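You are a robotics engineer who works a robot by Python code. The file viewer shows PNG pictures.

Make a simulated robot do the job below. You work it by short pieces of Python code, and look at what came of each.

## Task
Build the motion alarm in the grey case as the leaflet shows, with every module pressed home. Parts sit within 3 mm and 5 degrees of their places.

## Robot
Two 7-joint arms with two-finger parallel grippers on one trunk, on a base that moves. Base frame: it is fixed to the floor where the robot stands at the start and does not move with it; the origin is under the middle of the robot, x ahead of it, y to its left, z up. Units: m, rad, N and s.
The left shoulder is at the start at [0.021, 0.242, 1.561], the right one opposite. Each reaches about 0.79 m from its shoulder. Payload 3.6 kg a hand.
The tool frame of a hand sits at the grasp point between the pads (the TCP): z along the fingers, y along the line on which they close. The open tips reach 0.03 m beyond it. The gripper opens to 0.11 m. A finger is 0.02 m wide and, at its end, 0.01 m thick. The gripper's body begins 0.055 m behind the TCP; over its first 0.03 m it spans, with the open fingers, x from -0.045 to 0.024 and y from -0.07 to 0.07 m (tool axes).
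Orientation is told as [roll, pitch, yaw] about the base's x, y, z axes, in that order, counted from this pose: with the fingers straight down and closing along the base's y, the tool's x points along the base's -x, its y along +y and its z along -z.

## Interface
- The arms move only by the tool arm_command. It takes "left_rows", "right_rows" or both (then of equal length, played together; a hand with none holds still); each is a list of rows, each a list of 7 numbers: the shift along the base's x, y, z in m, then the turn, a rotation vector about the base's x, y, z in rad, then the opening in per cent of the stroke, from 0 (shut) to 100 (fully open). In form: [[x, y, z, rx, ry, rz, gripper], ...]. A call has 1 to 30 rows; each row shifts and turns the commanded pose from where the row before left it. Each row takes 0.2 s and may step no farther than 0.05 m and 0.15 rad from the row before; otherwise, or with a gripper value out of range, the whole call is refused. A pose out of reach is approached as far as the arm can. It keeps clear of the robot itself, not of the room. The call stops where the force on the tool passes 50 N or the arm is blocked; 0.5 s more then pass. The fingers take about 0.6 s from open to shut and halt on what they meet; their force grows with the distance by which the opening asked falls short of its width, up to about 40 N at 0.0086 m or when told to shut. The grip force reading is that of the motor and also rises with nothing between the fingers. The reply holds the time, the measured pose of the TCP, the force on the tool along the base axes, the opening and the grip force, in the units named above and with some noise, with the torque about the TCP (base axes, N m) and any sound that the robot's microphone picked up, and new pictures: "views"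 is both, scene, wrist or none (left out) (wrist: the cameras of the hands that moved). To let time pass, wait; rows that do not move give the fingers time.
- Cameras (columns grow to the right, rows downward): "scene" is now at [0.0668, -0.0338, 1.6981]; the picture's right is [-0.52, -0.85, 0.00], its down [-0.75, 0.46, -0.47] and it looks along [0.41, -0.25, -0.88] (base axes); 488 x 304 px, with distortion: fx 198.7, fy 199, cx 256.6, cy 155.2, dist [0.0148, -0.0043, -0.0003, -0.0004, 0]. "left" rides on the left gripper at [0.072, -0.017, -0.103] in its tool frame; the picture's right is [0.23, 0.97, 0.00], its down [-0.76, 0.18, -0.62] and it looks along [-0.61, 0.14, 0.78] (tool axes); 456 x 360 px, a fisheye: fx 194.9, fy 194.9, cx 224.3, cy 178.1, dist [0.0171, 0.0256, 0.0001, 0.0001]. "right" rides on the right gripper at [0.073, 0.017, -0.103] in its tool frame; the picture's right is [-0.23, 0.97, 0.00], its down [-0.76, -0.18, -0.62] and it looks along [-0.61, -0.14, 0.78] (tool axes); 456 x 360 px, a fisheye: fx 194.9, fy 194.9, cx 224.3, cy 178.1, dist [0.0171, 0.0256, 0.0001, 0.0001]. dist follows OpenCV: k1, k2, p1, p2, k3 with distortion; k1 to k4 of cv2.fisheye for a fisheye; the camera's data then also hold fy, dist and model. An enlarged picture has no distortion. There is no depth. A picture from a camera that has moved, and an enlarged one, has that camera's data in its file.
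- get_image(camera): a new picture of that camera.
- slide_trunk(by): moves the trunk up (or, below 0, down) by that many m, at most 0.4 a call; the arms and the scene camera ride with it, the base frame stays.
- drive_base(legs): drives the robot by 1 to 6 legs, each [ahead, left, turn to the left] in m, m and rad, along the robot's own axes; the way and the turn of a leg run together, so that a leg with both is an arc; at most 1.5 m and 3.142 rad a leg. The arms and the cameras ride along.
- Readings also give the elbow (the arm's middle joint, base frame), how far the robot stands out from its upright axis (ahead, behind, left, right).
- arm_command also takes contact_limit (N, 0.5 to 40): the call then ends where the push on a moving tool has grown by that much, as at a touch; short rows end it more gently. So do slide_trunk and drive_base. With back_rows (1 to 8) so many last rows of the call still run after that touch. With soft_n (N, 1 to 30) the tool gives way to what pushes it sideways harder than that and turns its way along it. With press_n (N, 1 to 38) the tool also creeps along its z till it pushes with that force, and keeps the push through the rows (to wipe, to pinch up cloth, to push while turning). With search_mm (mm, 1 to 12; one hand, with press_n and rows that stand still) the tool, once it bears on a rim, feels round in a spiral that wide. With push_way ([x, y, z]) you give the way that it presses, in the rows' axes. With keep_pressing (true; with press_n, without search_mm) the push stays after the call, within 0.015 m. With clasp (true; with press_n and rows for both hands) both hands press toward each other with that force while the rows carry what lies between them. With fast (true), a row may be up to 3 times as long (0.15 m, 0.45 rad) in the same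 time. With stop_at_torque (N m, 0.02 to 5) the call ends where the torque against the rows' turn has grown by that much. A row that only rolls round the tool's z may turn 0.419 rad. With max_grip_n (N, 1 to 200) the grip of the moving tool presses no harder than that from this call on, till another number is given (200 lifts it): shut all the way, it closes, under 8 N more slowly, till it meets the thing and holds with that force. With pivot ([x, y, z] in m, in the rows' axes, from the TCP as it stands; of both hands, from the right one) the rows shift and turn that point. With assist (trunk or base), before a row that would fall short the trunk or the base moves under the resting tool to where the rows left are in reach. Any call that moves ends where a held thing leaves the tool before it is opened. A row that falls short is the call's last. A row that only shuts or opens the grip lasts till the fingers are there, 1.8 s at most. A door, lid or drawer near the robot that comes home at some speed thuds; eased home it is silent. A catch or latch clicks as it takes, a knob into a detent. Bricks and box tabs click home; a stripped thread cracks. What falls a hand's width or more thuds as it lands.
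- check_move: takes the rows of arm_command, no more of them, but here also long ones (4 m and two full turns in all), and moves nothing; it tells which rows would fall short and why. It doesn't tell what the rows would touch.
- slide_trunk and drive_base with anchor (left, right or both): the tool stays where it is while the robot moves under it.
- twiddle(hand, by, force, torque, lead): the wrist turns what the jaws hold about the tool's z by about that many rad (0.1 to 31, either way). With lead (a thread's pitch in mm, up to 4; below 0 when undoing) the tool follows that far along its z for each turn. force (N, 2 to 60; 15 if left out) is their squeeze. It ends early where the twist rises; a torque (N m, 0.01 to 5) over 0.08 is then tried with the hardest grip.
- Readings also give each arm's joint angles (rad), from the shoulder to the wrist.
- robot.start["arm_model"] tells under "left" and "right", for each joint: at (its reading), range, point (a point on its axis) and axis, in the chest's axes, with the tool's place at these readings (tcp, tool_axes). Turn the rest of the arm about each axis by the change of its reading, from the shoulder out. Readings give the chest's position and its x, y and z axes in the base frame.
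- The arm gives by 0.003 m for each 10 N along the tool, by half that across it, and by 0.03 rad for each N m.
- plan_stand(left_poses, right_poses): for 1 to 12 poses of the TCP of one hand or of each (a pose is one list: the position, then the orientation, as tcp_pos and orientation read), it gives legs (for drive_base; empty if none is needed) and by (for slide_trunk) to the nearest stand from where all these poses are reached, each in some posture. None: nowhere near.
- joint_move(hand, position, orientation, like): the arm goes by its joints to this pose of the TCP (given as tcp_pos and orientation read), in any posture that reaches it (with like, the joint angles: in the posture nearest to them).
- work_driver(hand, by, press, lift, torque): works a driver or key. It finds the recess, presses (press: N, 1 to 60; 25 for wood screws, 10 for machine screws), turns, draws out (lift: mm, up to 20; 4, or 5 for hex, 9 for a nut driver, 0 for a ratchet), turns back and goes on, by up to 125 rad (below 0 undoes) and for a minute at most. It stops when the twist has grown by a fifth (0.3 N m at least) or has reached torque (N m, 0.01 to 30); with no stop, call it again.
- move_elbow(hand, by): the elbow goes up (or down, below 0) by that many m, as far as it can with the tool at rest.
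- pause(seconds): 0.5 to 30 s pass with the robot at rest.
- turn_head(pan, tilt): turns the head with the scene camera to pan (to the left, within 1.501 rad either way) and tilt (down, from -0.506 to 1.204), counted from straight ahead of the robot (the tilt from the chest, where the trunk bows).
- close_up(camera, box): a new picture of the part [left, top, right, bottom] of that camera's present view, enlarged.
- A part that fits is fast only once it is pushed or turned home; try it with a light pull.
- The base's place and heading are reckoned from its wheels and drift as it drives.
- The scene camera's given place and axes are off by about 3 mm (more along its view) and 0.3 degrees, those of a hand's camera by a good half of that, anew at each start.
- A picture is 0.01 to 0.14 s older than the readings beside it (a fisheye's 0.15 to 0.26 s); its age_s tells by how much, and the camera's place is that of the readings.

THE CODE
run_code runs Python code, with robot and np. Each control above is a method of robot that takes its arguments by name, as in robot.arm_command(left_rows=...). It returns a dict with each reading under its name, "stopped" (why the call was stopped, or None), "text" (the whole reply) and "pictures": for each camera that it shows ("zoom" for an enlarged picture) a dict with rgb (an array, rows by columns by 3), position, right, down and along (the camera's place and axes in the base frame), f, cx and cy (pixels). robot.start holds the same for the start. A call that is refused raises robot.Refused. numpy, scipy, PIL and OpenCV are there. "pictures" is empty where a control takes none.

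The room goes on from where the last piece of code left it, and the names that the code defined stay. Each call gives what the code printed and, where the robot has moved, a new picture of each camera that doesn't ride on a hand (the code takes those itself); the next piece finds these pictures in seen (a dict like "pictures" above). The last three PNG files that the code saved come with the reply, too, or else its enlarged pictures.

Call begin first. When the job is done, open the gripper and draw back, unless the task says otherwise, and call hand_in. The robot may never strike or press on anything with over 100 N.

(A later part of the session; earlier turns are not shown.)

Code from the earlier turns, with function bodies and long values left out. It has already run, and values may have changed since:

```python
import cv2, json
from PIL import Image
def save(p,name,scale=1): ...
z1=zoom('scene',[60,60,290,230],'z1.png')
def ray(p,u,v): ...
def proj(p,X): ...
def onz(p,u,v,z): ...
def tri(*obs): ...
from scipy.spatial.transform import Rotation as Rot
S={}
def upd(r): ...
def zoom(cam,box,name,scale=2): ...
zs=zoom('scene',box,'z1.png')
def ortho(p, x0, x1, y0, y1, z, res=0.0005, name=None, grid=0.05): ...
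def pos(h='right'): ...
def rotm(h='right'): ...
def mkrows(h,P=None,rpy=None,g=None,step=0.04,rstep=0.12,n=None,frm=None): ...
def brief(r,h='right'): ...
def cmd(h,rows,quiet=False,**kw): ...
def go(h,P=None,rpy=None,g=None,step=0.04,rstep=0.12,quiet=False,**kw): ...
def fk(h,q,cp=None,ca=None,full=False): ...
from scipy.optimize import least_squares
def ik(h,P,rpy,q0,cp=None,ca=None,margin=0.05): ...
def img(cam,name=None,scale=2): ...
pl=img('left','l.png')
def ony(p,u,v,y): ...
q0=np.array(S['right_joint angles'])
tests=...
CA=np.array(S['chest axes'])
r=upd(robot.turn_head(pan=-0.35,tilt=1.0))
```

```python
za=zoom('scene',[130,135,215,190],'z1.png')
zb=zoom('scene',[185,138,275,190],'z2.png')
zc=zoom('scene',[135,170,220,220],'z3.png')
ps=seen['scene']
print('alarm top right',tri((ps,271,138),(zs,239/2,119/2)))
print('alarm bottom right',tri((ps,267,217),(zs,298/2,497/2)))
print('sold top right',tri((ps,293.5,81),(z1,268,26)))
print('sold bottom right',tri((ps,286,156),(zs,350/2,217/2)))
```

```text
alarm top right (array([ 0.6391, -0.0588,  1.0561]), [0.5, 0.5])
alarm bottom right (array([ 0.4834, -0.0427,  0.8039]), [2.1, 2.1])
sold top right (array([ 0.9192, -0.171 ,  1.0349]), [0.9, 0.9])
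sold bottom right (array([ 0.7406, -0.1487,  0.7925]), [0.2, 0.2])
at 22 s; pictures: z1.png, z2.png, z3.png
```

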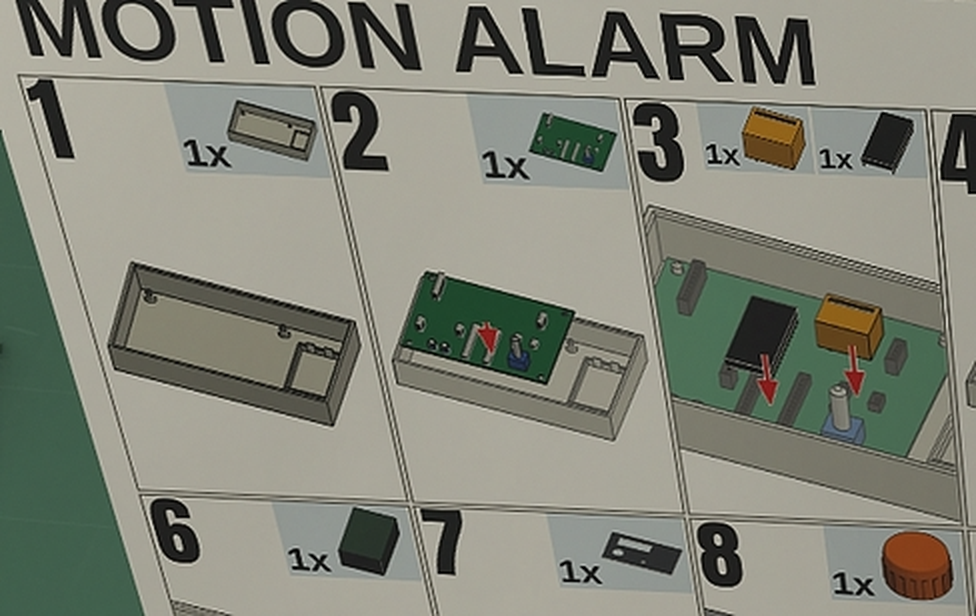

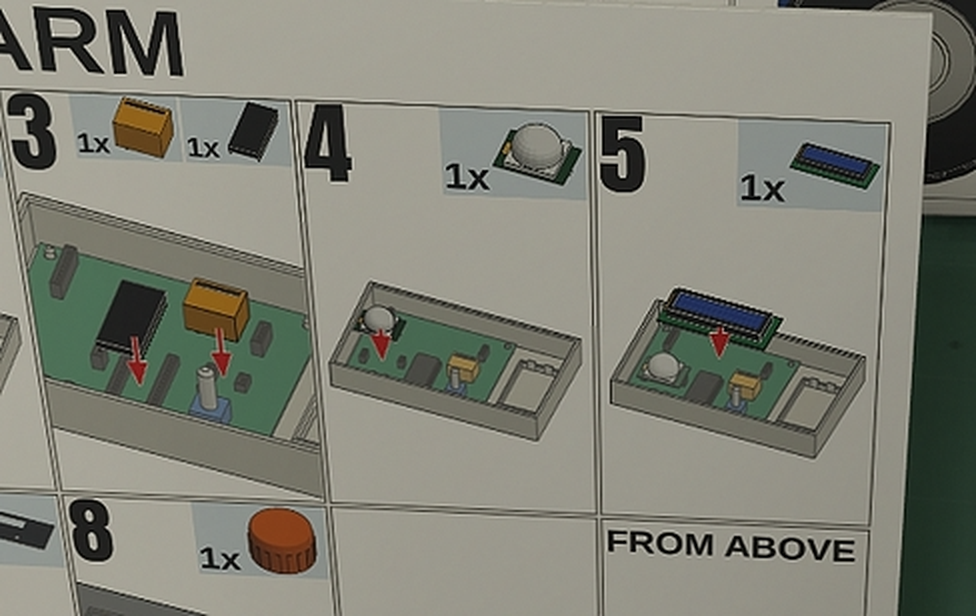

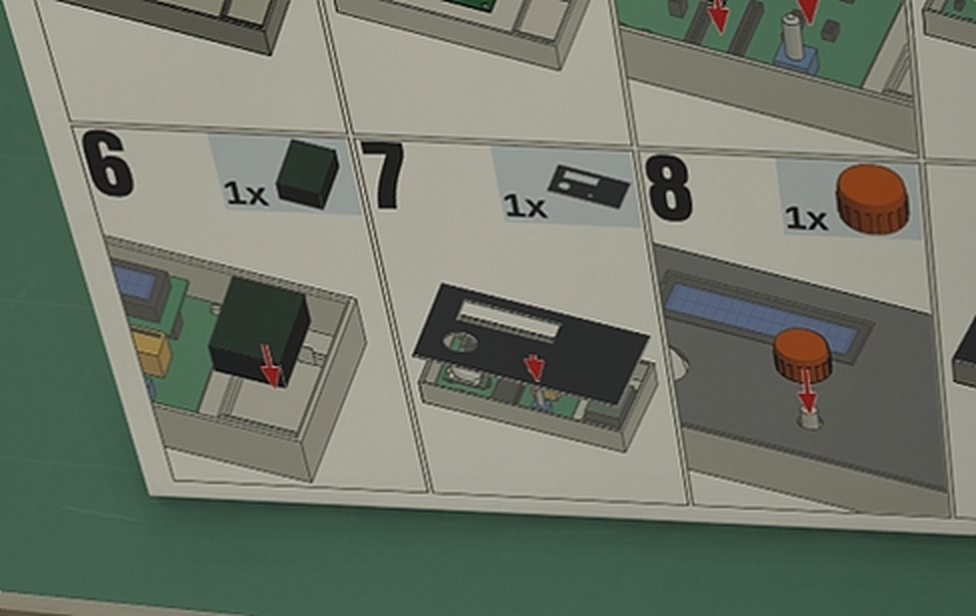

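```python
go('right',[0.66,-0.27,0.93],[0,0,0])
print(S['right_joint angles'],S['right_elbow'])
r=upd(robot.move_elbow(hand='right',by=0.05)); brief(r); print(S['right_joint angles'],S['right_elbow'])
p=img('right','r.png')
def zat(cam,X,half=38,name='z1.png',scale=2,p=None):
    # enlarged picture round world point X
    if p is None: p=campose(cam)
    u,v=proj(p,X)[0]; W,H=(488,304) if cam=='scene' else (456,360)
    hv=half*H/W
    box=[int(round(max(0,u-half))),int(round(max(0,v-hv))),int(round(min(W,u+half))),int(round(min(H,v+hv)))]
    return zoom(cam,box,name,scale)
def campose(cam):
    return robot.get_image(camera=cam)['pictures'][cam]
zb=zat('right',[0.70,-0.27,0.805],55,'z1.png',p=p)
print({k:(v if k!='rgb' else v.shape) for k,v in zb.items()})
```

```text
right pos [ 0.6593 -0.2685  0.9287] rpy [0.0, 0.002, -0.002] F [-0.4, 0.2, 0.4] T [-0.04, -0.01, -0.02] w 0.11 gf 0.1 | stop: None []
[0.339, -0.169, 0.695, 1.684, 1.988, 2.272, 1.888] [0.3945, -0.1566, 1.0753]
right pos [ 0.6597 -0.2687  0.9293] rpy [-0.006, -0.001, -0.003] F [0.0, 0.2, -0.4] T [0.01, -0.01, 0.01] w 0.11 gf 0.0 | stop: None ['right hand out of reach, approached as far as the arm can: row 1']
[0.098, 0.473, 0.028, 1.682, 2.852, 2.175, 2.702] [0.3835, -0.3457, 1.0954]
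{'position': array([ 0.5866, -0.2513,  1.031 ]), 'right': array([ 0.229 ,  0.9734, -0.0042]), 'down': array([ 0.7603, -0.1762,  0.6252]), 'along': array([ 0.6078, -0.1464, -0.7805]), 'f': 741.5, 'cx': 198.6, 'cy': 395.5, 'age_s': 0.183, 'rgb': (456, 456, 3)}
at 24 s; pictures: scene, r.png, z1.png
```

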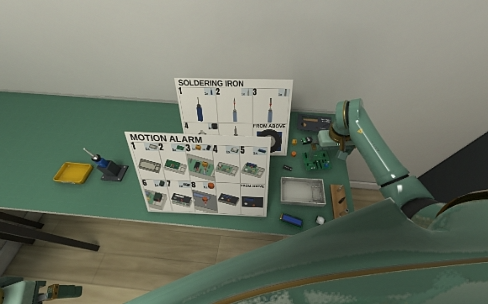

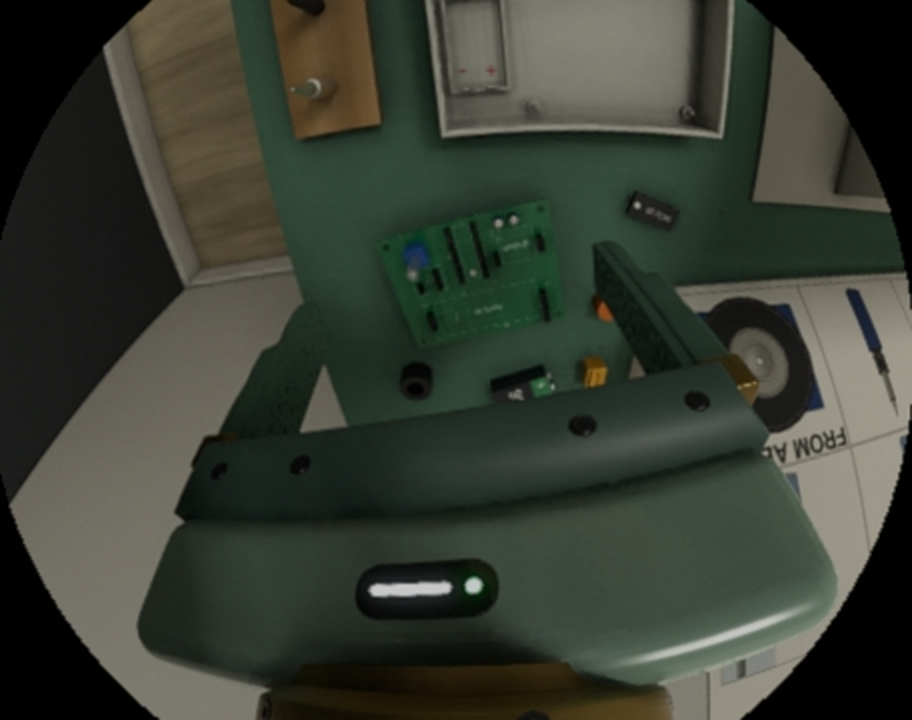

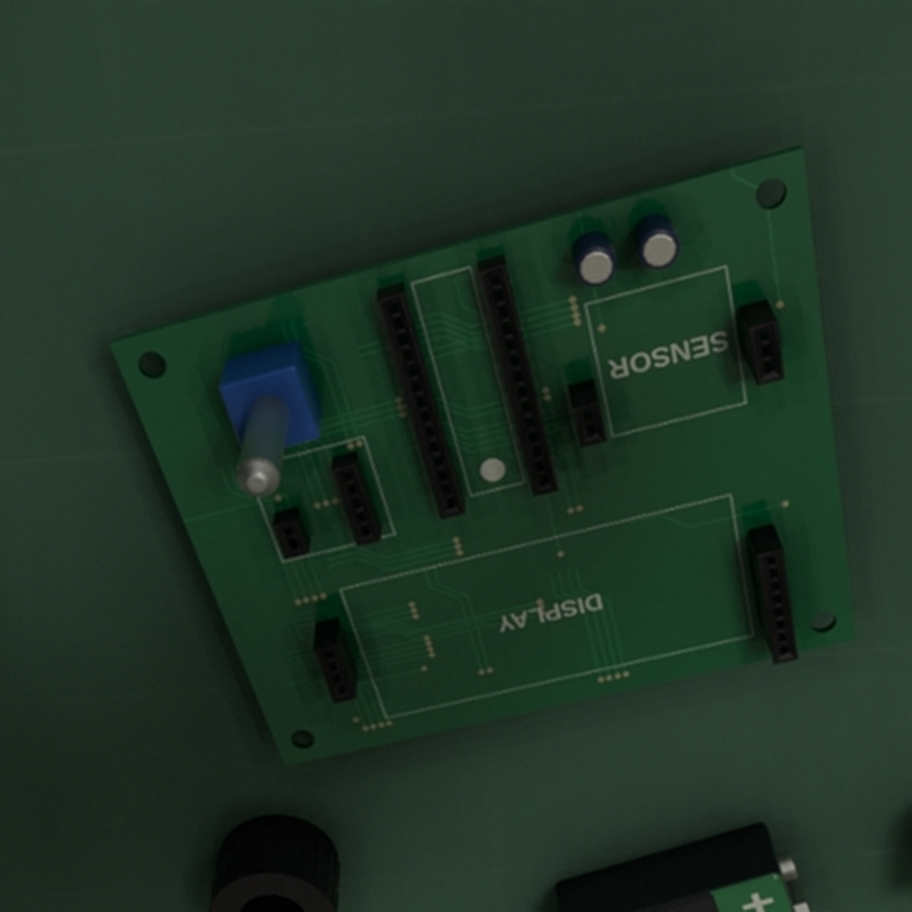

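```python
r=upd(robot.move_elbow(hand='right',by=-0.012)); print(S['right_joint angles'],S['right_elbow'])
def bright(a,g=0.65): return (255*(a/255.)**g).astype(np.uint8)
def save(p,name,scale=1,g=0.7):
    im=Image.fromarray(bright(p['rgb'],g))
    if scale!=1: im=im.resize((int(im.width*scale),int(im.height*scale)),Image.LANCZOS)
    im.save(name)
CAMT={'right':([0.073,0.017,-0.103],[-0.228,0.9737,0],[-0.762,-0.1788,-0.6225],[-0.6062,-0.1414,0.7827])}
def campose(cam):
    p=robot.get_image(camera=cam)['pictures'][cam]; return p
def zpts(cam,pts,name=None,scale=2,pad=4,p=None):
    if p is None: p=campose(cam)
    uv=proj(p,pts); W,H=(488,304) if cam=='scene' else (456,360)
    box=[int(max(0,uv[:,0].min()-pad)),int(max(0,uv[:,1].min()-pad)),int(min(W,uv[:,0].max()+pad)),int(min(H,uv[:,1].max()+pad))]
    r=robot.close_up(camera=cam,box=box); z=r['pictures']['zoom']
    z['tcp']=pos(cam if cam!='scene' else 'right'); z['rpy']=list(S[(cam if cam!='scene' else 'right')+'_orientation'])
    if name: save(z,name,scale)
    return z
def rect(c,hx,hy,z): return [[c[0]+a*hx,c[1]+b*hy,z] for a in(-1,1) for b in (-1,1)]
def settle(t=0.5):
    return upd(robot.pause(seconds=t))
V={}
go('right',[0.755,-0.285,0.89],[0,0,0]); settle()
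V['b1']=zpts('right',rect([0.705,-0.27],0.045,0.06,0.805),'z1.png')
print(S['right_joint angles'],S['right_elbow'])
go('right',[0.69,-0.285,0.89],[0,0,0]); settle()
V['b2']=zpts('right',rect([0.705,-0.27],0.045,0.06,0.805),'z2.png')
for k in V: print({k:(v if k!='rgb' else v.shape) for k,v in V[k].items()})
```

```text
[0.099, 0.419, 0.084, 1.686, 2.775, 2.217, 2.62] [0.3787, -0.3358, 1.0875]
right pos [ 0.7535 -0.2851  0.8872] rpy [-0.002, -0.002, -0.003] F [-0.8, -0.2, -0.5] T [0.01, -0.03, 0.01] w 0.11 gf 0.1 | stop: None []
[0.49, 0.206, 0.37, 1.07, 2.541, 1.902, 2.402] [0.4658, -0.2475, 1.1093]
right pos [ 0.6909 -0.2854  0.8921] rpy [0.001, 0.007, 0.007] F [-0.6, 0.7, -0.4] T [0.0, 0.0, 0.0] w 0.11 gf 0.0 | stop: None []
{'position': array([ 0.6788, -0.2687,  0.9909]), 'right': array([0.2279, 0.9736, 0.0017]), 'down': array([ 0.7603, -0.1791,  0.6245]), 'along': array([ 0.6083, -0.1411, -0.781 ]), 'f': 422.8, 'cx': 228.9, 'cy': 531.3, 'age_s': 0.167, 'rgb': (456, 456, 3), 'tcp': array([ 0.7537, -0.285 ,  0.8873]), 'rpy': [-0.002, -0.002, -0.003]}
{'position': array([ 0.618 , -0.2705,  0.9952]), 'right': array([ 0.2202,  0.9755, -0.0002]), 'down': array([ 0.7674, -0.173 ,  0.6174]), 'along': array([ 0.6023, -0.1361, -0.7866]), 'f': 592.6, 'cx': 182.2, 'cy': 411.0, 'age_s': 0.17, 'rgb': (456, 456, 3), 'tcp': array([ 0.691 , -0.2854,  0.8921]), 'rpy': [0.001, 0.007, 0.007]}
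at 29 s; pictures: scene, z1.png, z2.png
```

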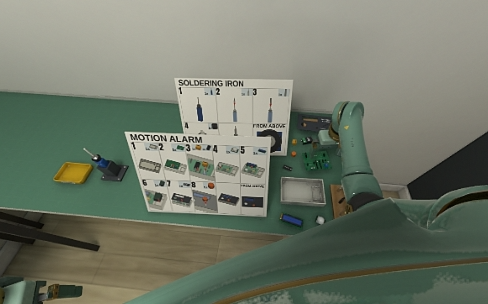

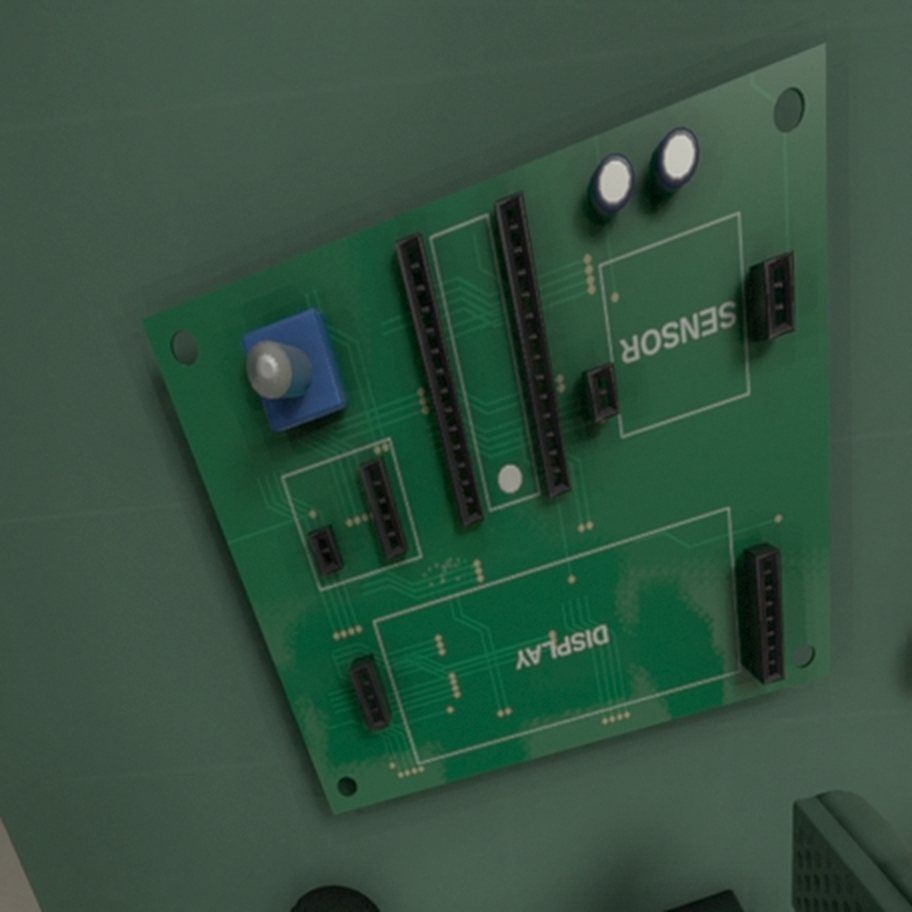

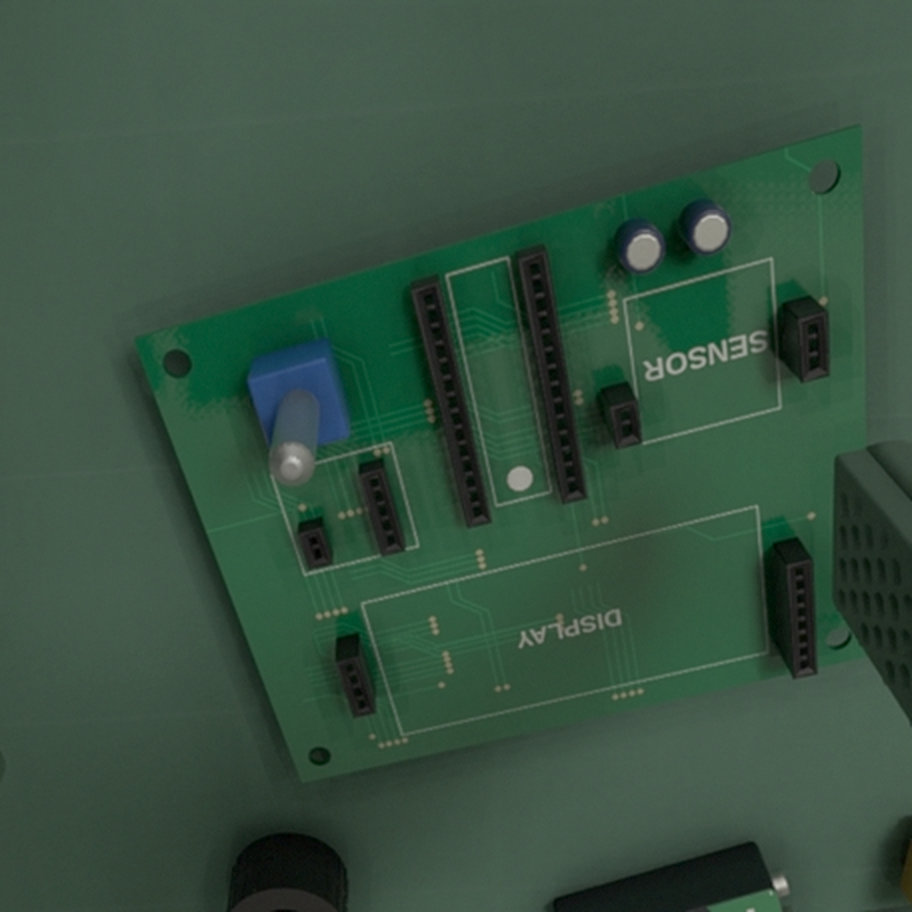

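```python
V['b0']=zb
def T2(*obs): return tri(*[(V[k] if isinstance(k,str) else k,u/2-0.25,v/2-0.25) for k,u,v in obs])
BF={'hNR':[(152,365),(184,347),(176,362)],'hNL':[(771,193),(789,108),(824,176)],'hFR':[(303,739),(347,786),(319,755)],'dot':[(492,470),(510,479),(519,478)],
'cNR':[(110,343),(142,320),(135,339)],'cNL':[(802,148),(826,43),(860,125)],'cFR':[(285,767),(334,814),(303,782)],'pot':[(258,477),(268,369),(292,463)],'cap1':[(595,266),(614,183),(642,250)],'cap2':[(658,248),(679,155),(708,231)],
'sil1':[(731,494),(729,508),(757,506)],'sil2':[(341,590),(374,621),(362,603)],'sil3':[(726,266),(738,212),(772,259)],'railR_n':[(391,292),(409,241),(425,285)],'railR_f':[(453,515),(473,523),(479,524)],'railL_n':[(493,268),(510,198),(532,253)],'railL_f':[(546,492),(559,494),(575,499)],'pottop_a':[(222,385),(243,336),(248,379)],'pottop_b':[(297,366),(318,310),(329,360)]}
for k,v in BF.items(): print(k,T2(('b0',*v[0]),('b1',*v[1]),('b2',*v[2])))
go('right',[0.72,-0.26,0.90],[0,0,0.7]); settle()
V['b3']=zpts('right',rect([0.705,-0.27],0.045,0.06,0.805),'z1.png')
print(S['right_joint angles'],S['right_elbow'])
go('right',[0.70,-0.25,0.90],[0,0,1.5]); settle()
V['b4']=zpts('right',rect([0.705,-0.27],0.045,0.06,0.805),'z2.png')
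print(S['right_joint angles'],S['right_elbow'])
```

```text
hNR (array([ 0.6644, -0.3088,  0.8182]), [0.5, 0.1, 0.4])
hNL (array([ 0.6603, -0.2171,  0.8182]), [0.7, 0.3, 0.5])
hFR (array([ 0.7364, -0.3054,  0.8185]), [0.5, 0.1, 0.4])
dot (array([ 0.6927, -0.2626,  0.8182]), [0.5, 0.2, 0.4])
cNR (array([ 0.66  , -0.3137,  0.8179]), [0.4, 0.2, 0.2])
cNL (array([ 0.6553, -0.2124,  0.8179]), [0.6, 0.2, 0.6])
cFR (array([ 0.7412, -0.3098,  0.8192]), [0.3, 0.1, 0.2])
pot (array([ 0.6715, -0.2919,  0.8487]), [0.5, 0.3, 0.2])
cap1 (array([ 0.6625, -0.2424,  0.8244]), [0.5, 0.2, 0.4])
cap2 (array([ 0.662 , -0.2337,  0.8247]), [0.6, 0.2, 0.6])
sil1 (array([ 0.7055, -0.2266,  0.8179]), [0.7, 0.3, 0.5])
sil2 (array([ 0.7081, -0.291 ,  0.8187]), [0.5, 0.2, 0.4])
sil3 (array([ 0.669 , -0.2241,  0.8183]), [0.7, 0.4, 0.4])
railR_n (array([ 0.6613, -0.2714,  0.8203]), [0.7, 0.3, 0.5])
railR_f (array([ 0.6971, -0.2699,  0.822 ]), [0.6, 0.3, 0.4])
railL_n (array([ 0.6604, -0.2565,  0.8218]), [0.7, 0.2, 0.5])
railL_f (array([ 0.6963, -0.255 ,  0.822 ]), [0.6, 0.3, 0.3])
pottop_a (array([ 0.6661, -0.2976,  0.8279]), [0.7, 0.2, 0.5])
pottop_b (array([ 0.6659, -0.2861,  0.8279]), [0.5, 0.1, 0.5])
right pos [ 0.7205 -0.2606  0.9013] rpy [-0.001, 0.001, 0.7] F [-0.2, 0.1, 0.2] T [0.01, -0.03, -0.01] w 0.11 gf 0.1 | stop: None []
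[0.351, 0.173, 0.304, 1.335, 2.498, 2.08, 1.693] [0.4276, -0.2463, 1.0887]
right pos [ 0.6982 -0.2494  0.8985] rpy [-0.002, 0.0, 1.501] F [0.1, -0.2, 0.2] T [0.04, 0.0, 0.01] w 0.11 gf 0.1 | stop: None []
[0.276, 0.171, 0.253, 1.428, 2.522, 2.105, 0.942] [0.4071, -0.2518, 1.078]
at 33 s; pictures: scene, z1.png, z2.png
```

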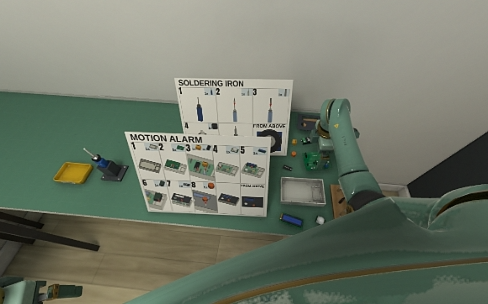

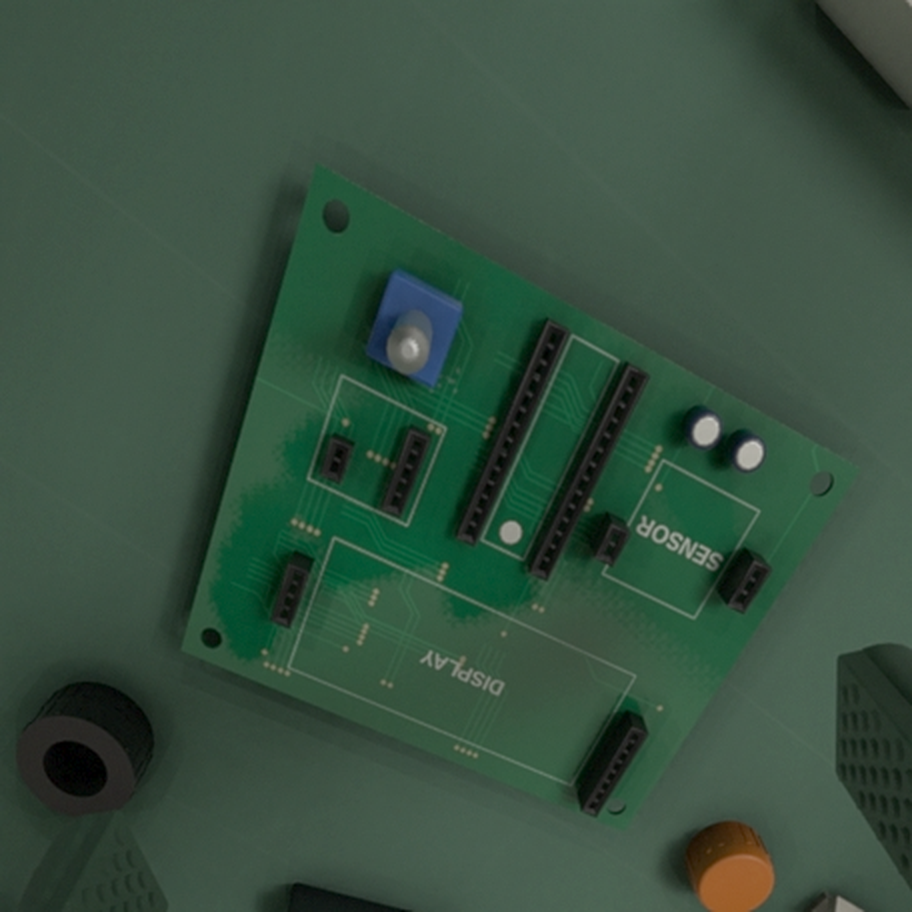

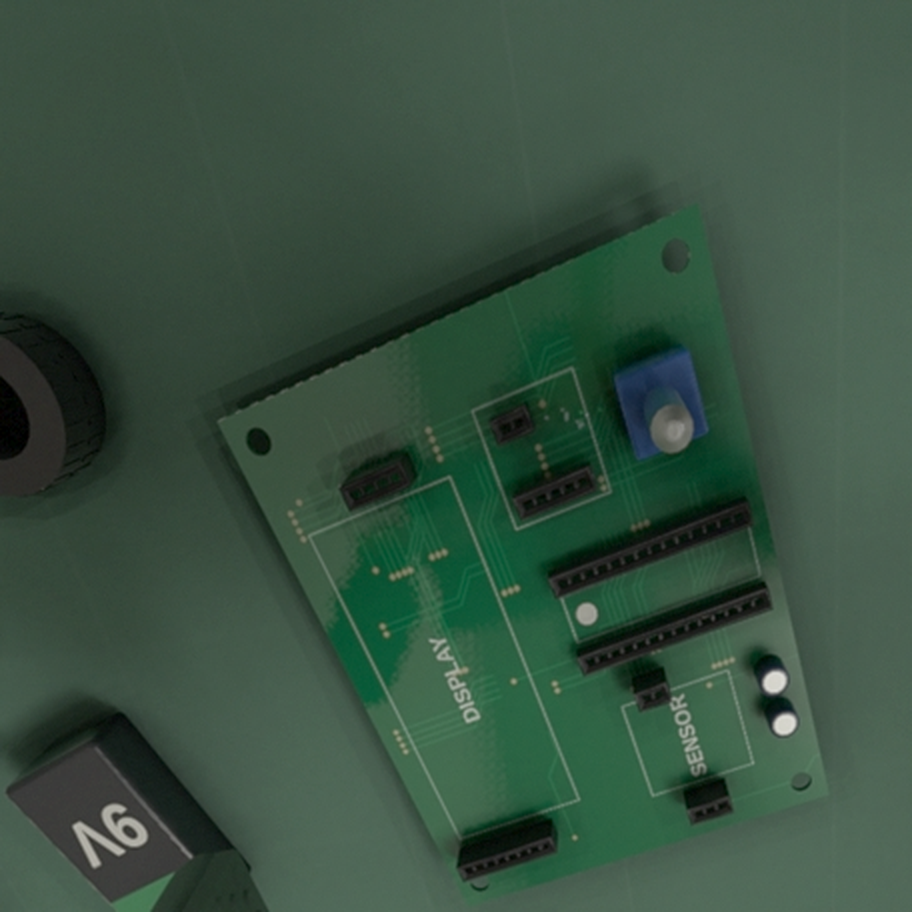

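```python
def patch(p,c,half=0.005,res=0.0001):
    g=np.arange(-half,half+1e-9,res); X,Y=np.meshgrid(c[0]-g,c[1]-g,indexing='ij')
    uv=proj(p,np.stack([X.ravel(),Y.ravel(),np.full(X.size,c[2])],1)).astype(np.float32)
    if uv.min()<0 or uv[:,0].max()>p['rgb'].shape[1]-1 or uv[:,1].max()>p['rgb'].shape[0]-1: return None
    im=cv2.remap(p['rgb'],uv[:,0].reshape(X.shape),uv[:,1].reshape(X.shape),cv2.INTER_CUBIC).astype(np.float32)
    g=im[:,:,0]*0.7+im[:,:,1]*0.3
    return g-cv2.GaussianBlur(g,(0,0),12)
def match(pref,p,c,half=0.003,srch=0.004,res=0.0001):
    t=patch(pref,c,half,res); s=patch(p,c,half+srch,res)
    if t is None or s is None: return None,0
    m=cv2.matchTemplate(s,t,cv2.TM_CCOEFF_NORMED); _,sc,_,(j,i)=cv2.minMaxLoc(m)
    n=(m.shape[0]-1)/2
    return np.array([c[0]-(i-n)*res,c[1]-(j-n)*res,c[2]]),sc
ref=V['b2']
fp=[(176,362),(824,176),(319,755),(519,478),(757,506),(362,603),(772,259),(570,628),(700,356),(630,693),(392,742),(480,560),(330,613),(615,308),(440,660),(600,521),(779,406),(402,733)]
OBS=[];P3=[]
for i,(u,v) in enumerate(fp):
    c=onz(ref,u/2-.25,v/2-.25,0.8182); P3.append(c); s=[]
    for k in ['b0','b1','b2','b3','b4']:
        X,sc=match(ref,V[k],c)
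        if sc>0.6: OBS.append((k,i,proj(V[k],X)[0])); s.append('%s %s %.2f'%(k,np.round((X-c)[:2]*1000,1),sc))
    print(i,s)
```

```text
0 ['b0 [-0.2  0.8] 0.79', 'b2 [0. 0.] 0.99', 'b3 [-1.3 -1.6] 0.62']
1 ['b0 [0.  1.1] 0.74', 'b2 [0. 0.] 0.99', 'b3 [-1.3 -2.1] 0.73']
2 ['b0 [0.1 0.8] 0.96', 'b1 [-0.1  0.2] 0.96', 'b2 [0. 0.] 1.00', 'b3 [-1.5 -1.7] 0.93', 'b4 [-1.6 -2.1] 0.96']
3 ['b0 [0.  0.9] 0.99', 'b1 [-0.2  0.2] 0.99', 'b2 [0. 0.] 0.99', 'b3 [-1.5 -1.8] 0.98', 'b4 [-1.9 -1.9] 0.98']
4 ['b0 [0.2 1.1] 0.96', 'b1 [-0.2  0.2] 0.95', 'b2 [0. 0.] 0.99', 'b3 [-1.5 -2. ] 0.93', 'b4 [-1.8 -1.8] 0.92']
5 ['b0 [0.  0.8] 0.94', 'b1 [-0.2  0.2] 0.94', 'b2 [0. 0.] 0.99', 'b3 [-1.5 -1.7] 0.94', 'b4 [-1.7 -2.1] 0.94']
6 ['b0 [0.  1.1] 0.97', 'b1 [-0.2  0.2] 0.97', 'b2 [0. 0.] 0.99', 'b3 [-1.4 -2. ] 0.96', 'b4 [-2.  -1.8] 0.91']
7 ['b0 [0.2 0.9] 0.97', 'b1 [-0.2  0.2] 0.97', 'b2 [0. 0.] 0.99', 'b3 [-1.6 -1.9] 0.97', 'b4 [-1.7 -1.9] 0.98']
8 ['b0 [0.1 1.1] 0.97', 'b1 [-0.2  0.2] 0.99', 'b2 [0. 0.] 1.00', 'b3 [-1.4 -1.9] 0.97', 'b4 [-1.9 -1.8] 0.95']
9 ['b0 [0.3 1. ] 0.96', 'b1 [-0.2  0.2] 0.97', 'b2 [0. 0.] 0.99', 'b3 [-1.6 -1.9] 0.98', 'b4 [-1.6 -1.9] 0.98']
10 ['b0 [0.2 0.8] 0.98', 'b1 [-0.1  0.2] 0.98', 'b2 [0. 0.] 0.99', 'b3 [-1.6 -1.7] 0.97', 'b4 [-1.6 -2.1] 0.97']
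11 ['b0 [0.1 0.9] 0.97', 'b1 [-0.2  0.2] 0.95', 'b2 [0. 0.] 0.99', 'b3 [-1.5 -1.8] 0.96', 'b4 [-1.7 -2. ] 0.96']
12 ['b0 [0.  0.8] 0.98', 'b1 [-0.1  0.2] 0.96', 'b2 [0. 0.] 1.00', 'b3 [-1.5 -1.7] 0.95', 'b4 [-1.7 -2.1] 0.95']
13 ['b0 [0. 1.] 0.96', 'b1 [-0.2  0.2] 0.95', 'b2 [0. 0.] 0.99', 'b3 [-1.4 -1.9] 0.96', 'b4 [-1.9 -1.9] 0.93']
14 ['b0 [0.1 0.9] 0.97', 'b1 [-0.1  0.2] 0.97', 'b2 [0. 0.] 0.99', 'b3 [-1.5 -1.8] 0.98', 'b4 [-1.6 -2. ] 0.96']
15 ['b0 [0.1 1. ] 0.97', 'b1 [-0.2  0.2] 0.96', 'b2 [0. 0.] 0.99', 'b3 [-1.5 -1.9] 0.94', 'b4 [-1.8 -1.9] 0.96']
16 ['b0 [0.1 1.1] 0.94', 'b1 [-0.2  0.2] 0.97', 'b2 [0. 0.] 0.99', 'b3 [-1.5 -2. ] 0.96', 'b4 [-1.9 -1.8] 0.92']
17 ['b0 [0.2 0.8] 0.98', 'b1 [-0.1  0.2] 0.98', 'b2 [0. 0.] 0.99', 'b3 [-1.6 -1.7] 0.97', 'b4 [-1.6 -2.1] 0.97']
at 33 s; pictures: none, as the robot has not moved
```

```python
def corr(p,he,dv=None):
    # he: shift (camera axes) and turn (camera axes)
    C=np.array([p['right'],p['down'],p['along']]).T
    U,_,Vt=np.linalg.svd(C); C=U@Vt
    q=dict(p); P=np.array(p['position'])+C@he[:3]; C=C@Rot.from_rotvec(he[3:6]).as_matrix()
    if dv is not None:
        P=P+dv[:3]; C=Rot.from_rotvec(dv[3:]).as_matrix()@C
    q['position']=P; q['right'],q['down'],q['along']=C.T
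    return q
def BA(V,OBS,P3,sp=0.0003,sr=0.001,verbose=True):
    keys=sorted({o[0] for o in OBS}); n=len(P3)
    byk={k:([o[1] for o in OBS if o[0]==k],np.array([o[2] for o in OBS if o[0]==k])) for k in keys}
    def f(x):
        he=x[:6]; dv=x[6:6+6*len(keys)].reshape(-1,6); P=x[6+6*len(keys):].reshape(-1,3)
        res=[he[:3]/0.002,he[3:]/0.003,dv[:,:3].ravel()/sp,dv[:,3:].ravel()/sr]
        for j,k in enumerate(keys):
            res.append((proj(corr(V[k],he,dv[j]),P[byk[k][0]])-byk[k][1]).ravel()/0.4)
        return np.concatenate(res)
    x0=np.r_[np.zeros(6+6*len(keys)),np.array(P3).ravel()]
    s=least_squares(f,x0,x_scale=1e-3,loss='soft_l1')
    x=s.x; he=x[:6]; dv=x[6:6+6*len(keys)].reshape(-1,6); P=x[6+6*len(keys):].reshape(-1,3)
    if verbose:
        print('he',he*1000,'rms',np.sqrt(np.mean(s.fun**2)))
        for k,d in zip(keys,dv): print(k,np.round(d*1000,2))
    return he,dict(zip(keys,dv)),P
he,dv,P=BA(V,OBS,P3); print(P[:4],P[:,2])
```

```text
he [-1.8359  0.5104  0.5695  0.3377 -0.7819  0.8256] rms 0.39902846306499656
b0 [-0.02 -0.43 -0.45 -1.1   0.4   0.32]
b1 [ 0.19 -0.06  0.1  -0.08 -0.38  0.09]
b2 [-0.26  0.14  0.07  0.34  0.23 -0.11]
b3 [-0.03  0.82  0.9   1.28 -0.03 -0.02]
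b4 [ 0.09 -0.11 -0.27 -0.36 -0.06 -0.42]
[[ 0.6646 -0.3113  0.8168]
 [ 0.6607 -0.2191  0.8171]
 [ 0.7374 -0.308   0.8166]
 [ 0.6931 -0.2648  0.8172]] [0.8168 0.8171 0.8166 0.8172 0.8172 0.8168 0.8172 0.8171 0.8172 0.817
 0.8167 0.817  0.8167 0.8172 0.8167 0.8171 0.8172 0.8167]
at 33 s; pictures: none, as the robot has not moved
```

```python
HE={'right':he.copy(),'left':np.zeros(6),'scene':np.zeros(6)}
def zpts(cam,pts,name=None,scale=2,pad=4,p=None):
    if p is None: p=campose(cam)
    uv=proj(corr(p,HE[cam]),pts); W,H=(488,304) if cam=='scene' else (456,360)
    box=[int(max(0,uv[:,0].min()-pad)),int(max(0,uv[:,1].min()-pad)),int(min(W,uv[:,0].max()+pad)),int(min(H,uv[:,1].max()+pad))]
    r=robot.close_up(camera=cam,box=box); raw=r['pictures']['zoom']; z=corr(raw,HE[cam]); z['raw']=raw
    h=cam if cam!='scene' else 'right'
    z['tcp']=pos(h); z['rpy']=list(S[h+'_orientation'])
    if name: save(z,name,scale)
    return z
Vraw=dict(V)
for k in list(V): 
    V[k]=corr(Vraw[k],he); V[k]['raw']=Vraw[k]
go('right',[0.76,-0.22,0.90],[0,0,1.5]); settle()
print(S['right_joint angles'],S['right_elbow'])
p=img('right','r.png')
V['r1']=zpts('right',rect([0.785,-0.19],0.02,0.02,0.815),'z1.png',p=p)
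V['t1']=zpts('right',rect([0.79,-0.245],0.03,0.03,0.82),'z2.png',p=p)
V['k1']=zpts('right',rect([0.725,-0.175],0.02,0.02,0.82),None,p=p)
```

```text
right pos [ 0.7602 -0.2185  0.9043] rpy [0.004, 0.0, 1.497] F [-0.3, -0.3, 0.0] T [-0.03, -0.02, -0.02] w 0.11 gf 0.1 | stop: None []
[0.525, 0.133, 0.258, 1.105, 2.487, 1.974, 1.0] [0.4738, -0.2188, 1.1096]
at 35 s; pictures: scene, r.png, z1.png, z2.png
```

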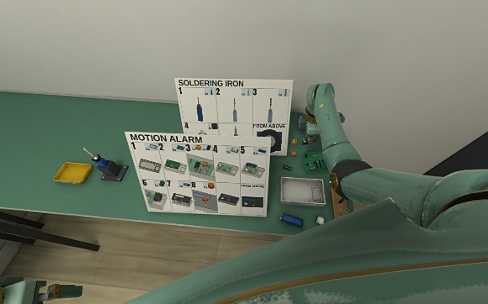

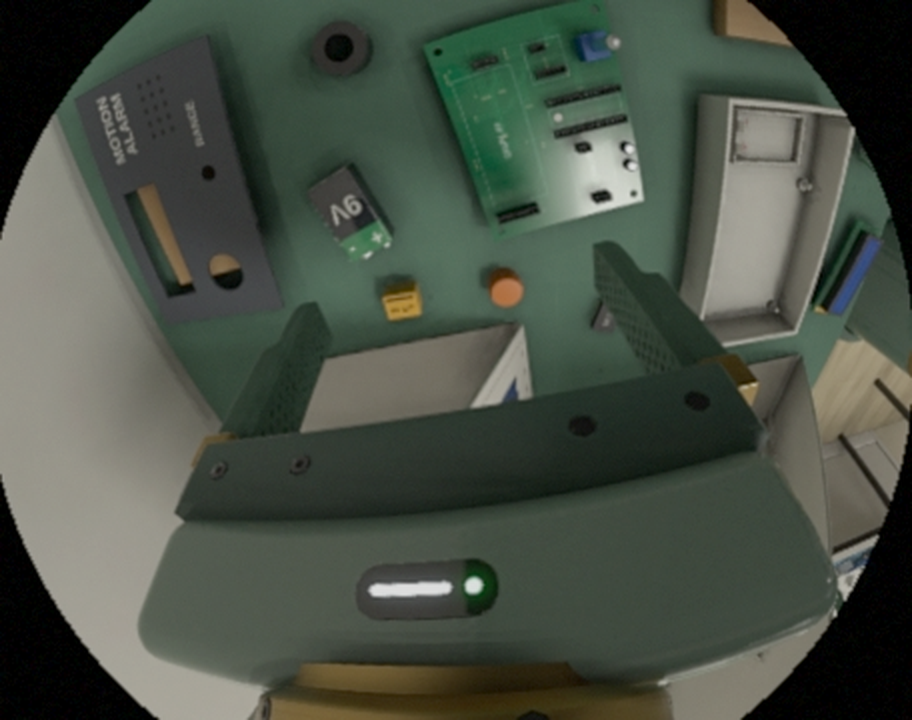

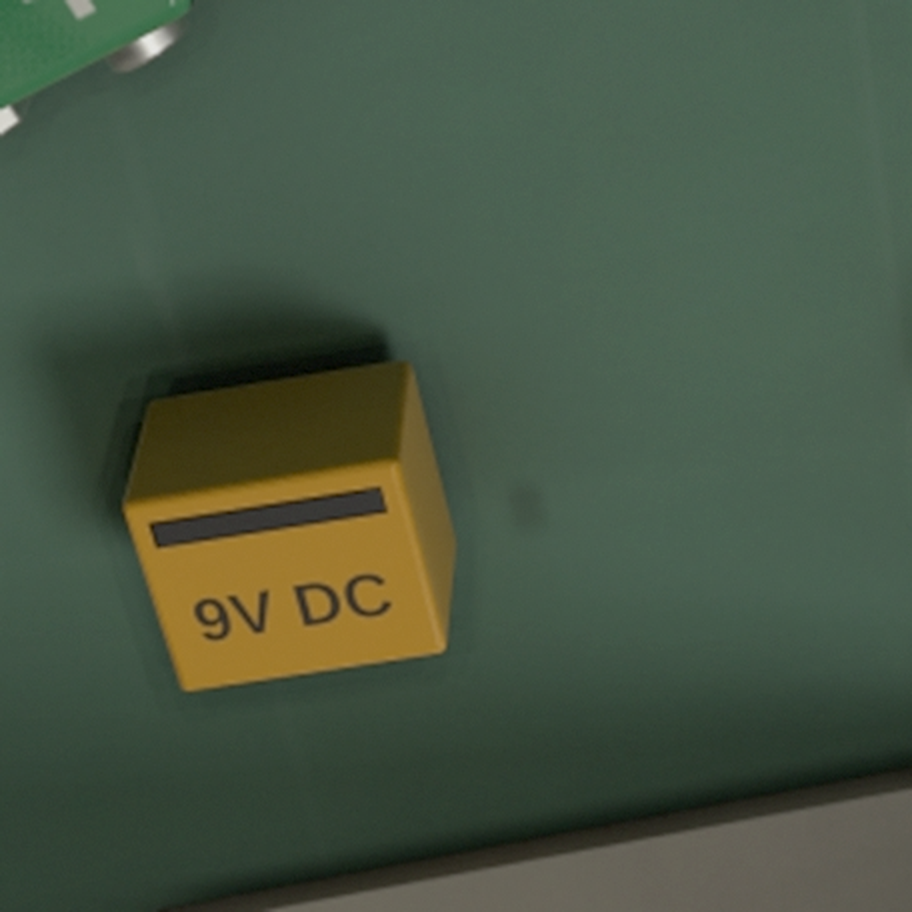

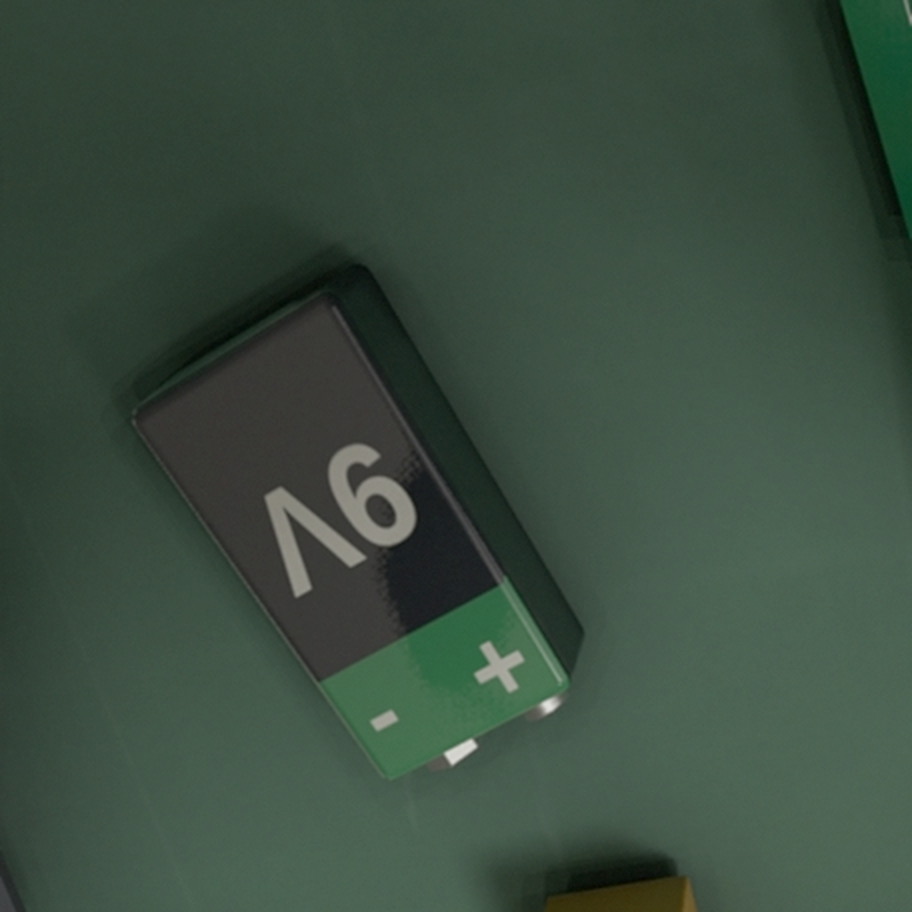

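```python
V['lid1']=zpts('right',rect([0.875,-0.285],0.055,0.09,0.83),None,p=p)
go('right',[0.66,-0.22,0.92],[0,0,1.0],quiet=True)
go('right',[0.60,-0.18,0.92],[0,0,-0.12]); settle()
print(S['right_joint angles'],S['right_elbow'])
p=img('right','r.png')
V['c1']=zpts('right',rect([0.565,-0.18],0.05,0.085,0.83),'z1.png',p=p)
V['h1']=zpts('right',rect([0.66,-0.14],0.025,0.025,0.82),'z2.png',p=p)
```

```text
right pos [ 0.6016 -0.1794  0.9194] rpy [0.003, 0.003, -0.119] F [0.4, 0.3, 0.3] T [0.01, 0.03, -0.04] w 0.11 gf 0.0 | stop: None []
[0.04, -0.082, 0.218, 1.862, 2.182, 2.353, 2.433] [0.3224, -0.1938, 1.0573]
at 39 s; pictures: scene, r.png, z1.png, z2.png
```

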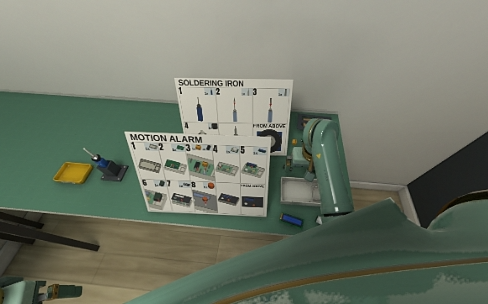

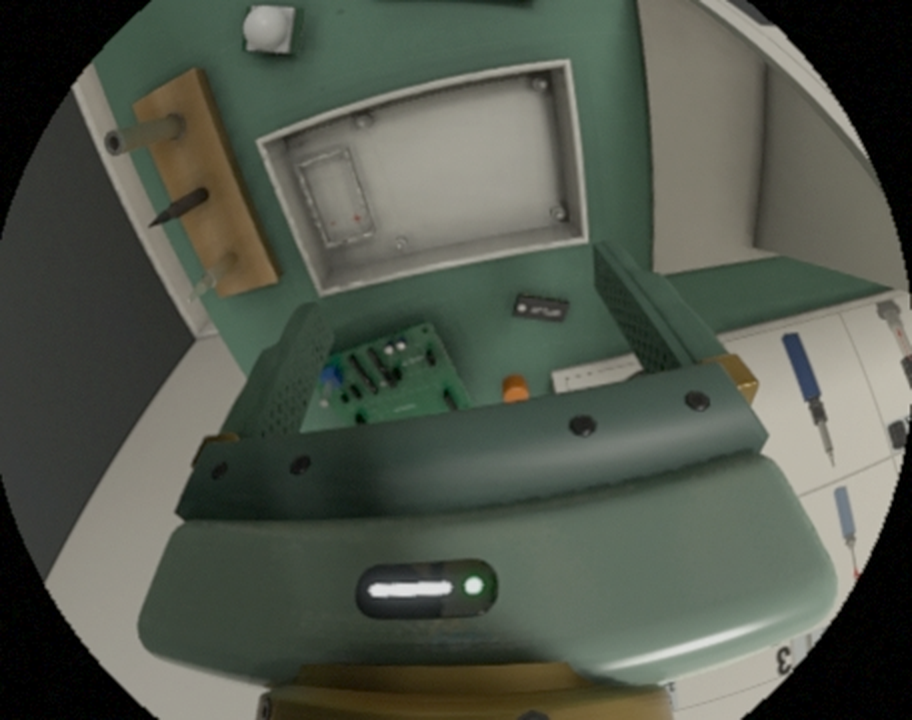

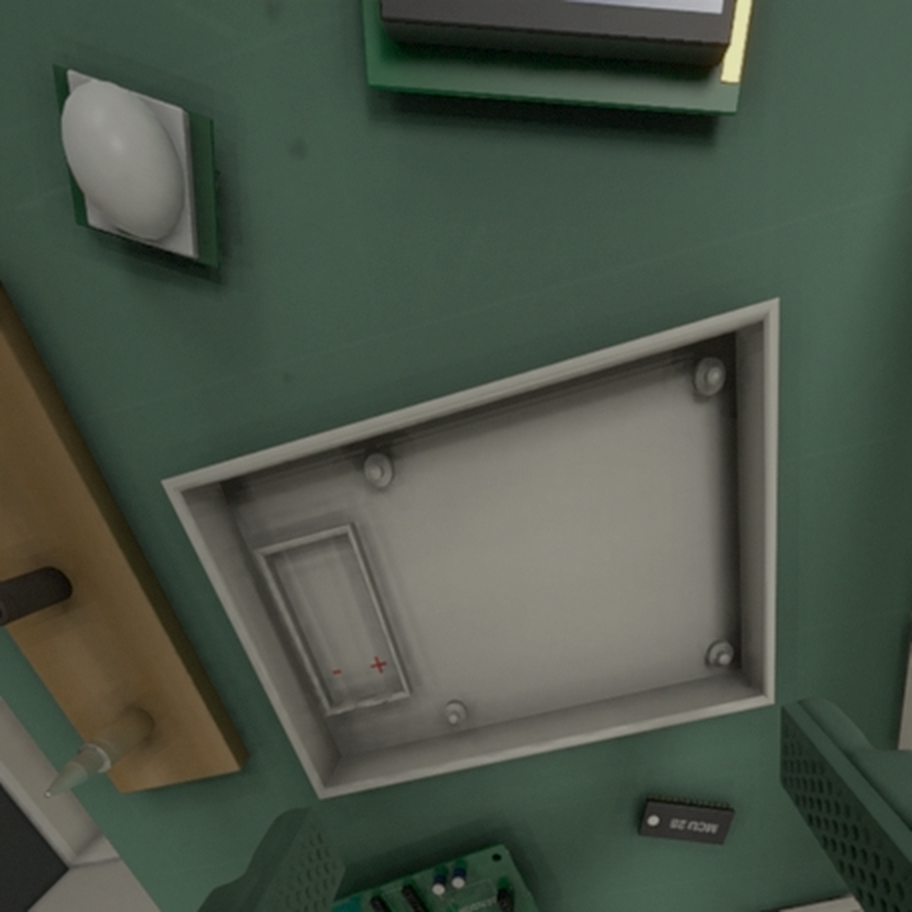

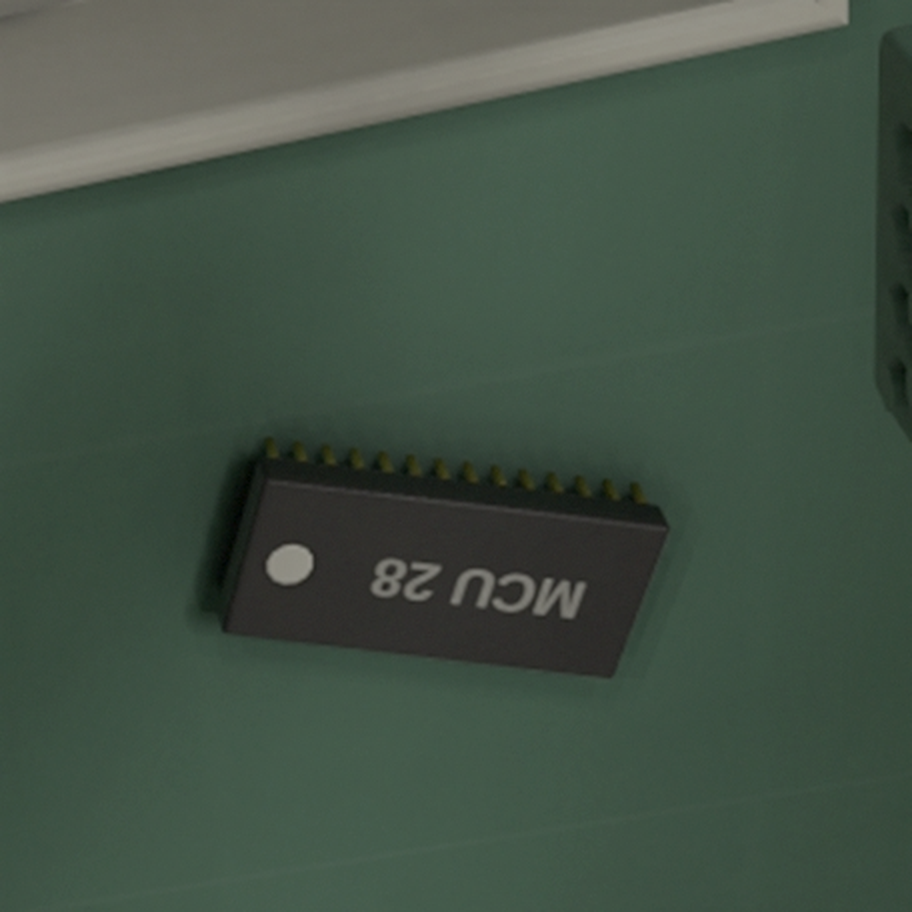

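```python
go('right',[0.54,-0.19,0.92],[0,0,-0.12]); settle()
p=img('right')
V['c2']=zpts('right',rect([0.565,-0.18],0.05,0.08,0.83),'z1.png',p=p)
V['n1']=zpts('right',rect([0.45,-0.225],0.02,0.02,0.82),None,p=p)
V['d1']=zpts('right',rect([0.455,-0.125],0.03,0.045,0.82),None,p=p)
go('right',[0.555,-0.17,0.92],[0,0,1.45]); settle()
print(S['right_joint angles'],S['right_elbow'])
p=img('right','r.png')
V['c3']=zpts('right',rect([0.565,-0.18],0.05,0.08,0.83),'z2.png',p=p)
```

```text
right pos [ 0.5412 -0.1914  0.9185] rpy [0.001, 0.0, -0.118] F [0.0, -0.6, -0.3] T [0.01, -0.01, -0.03] w 0.11 gf 0.0 | stop: None []
right pos [ 0.5532 -0.1687  0.921 ] rpy [0.004, -0.002, 1.45] F [0.9, -0.5, -0.2] T [-0.03, -0.01, 0.01] w 0.11 gf 0.1 | stop: None []
[-0.115, 0.279, -0.12, 2.016, 2.569, 2.299, 1.382] [0.3014, -0.3058, 1.0668]
at 44 s; pictures: scene, z1.png, r.png, z2.png
```

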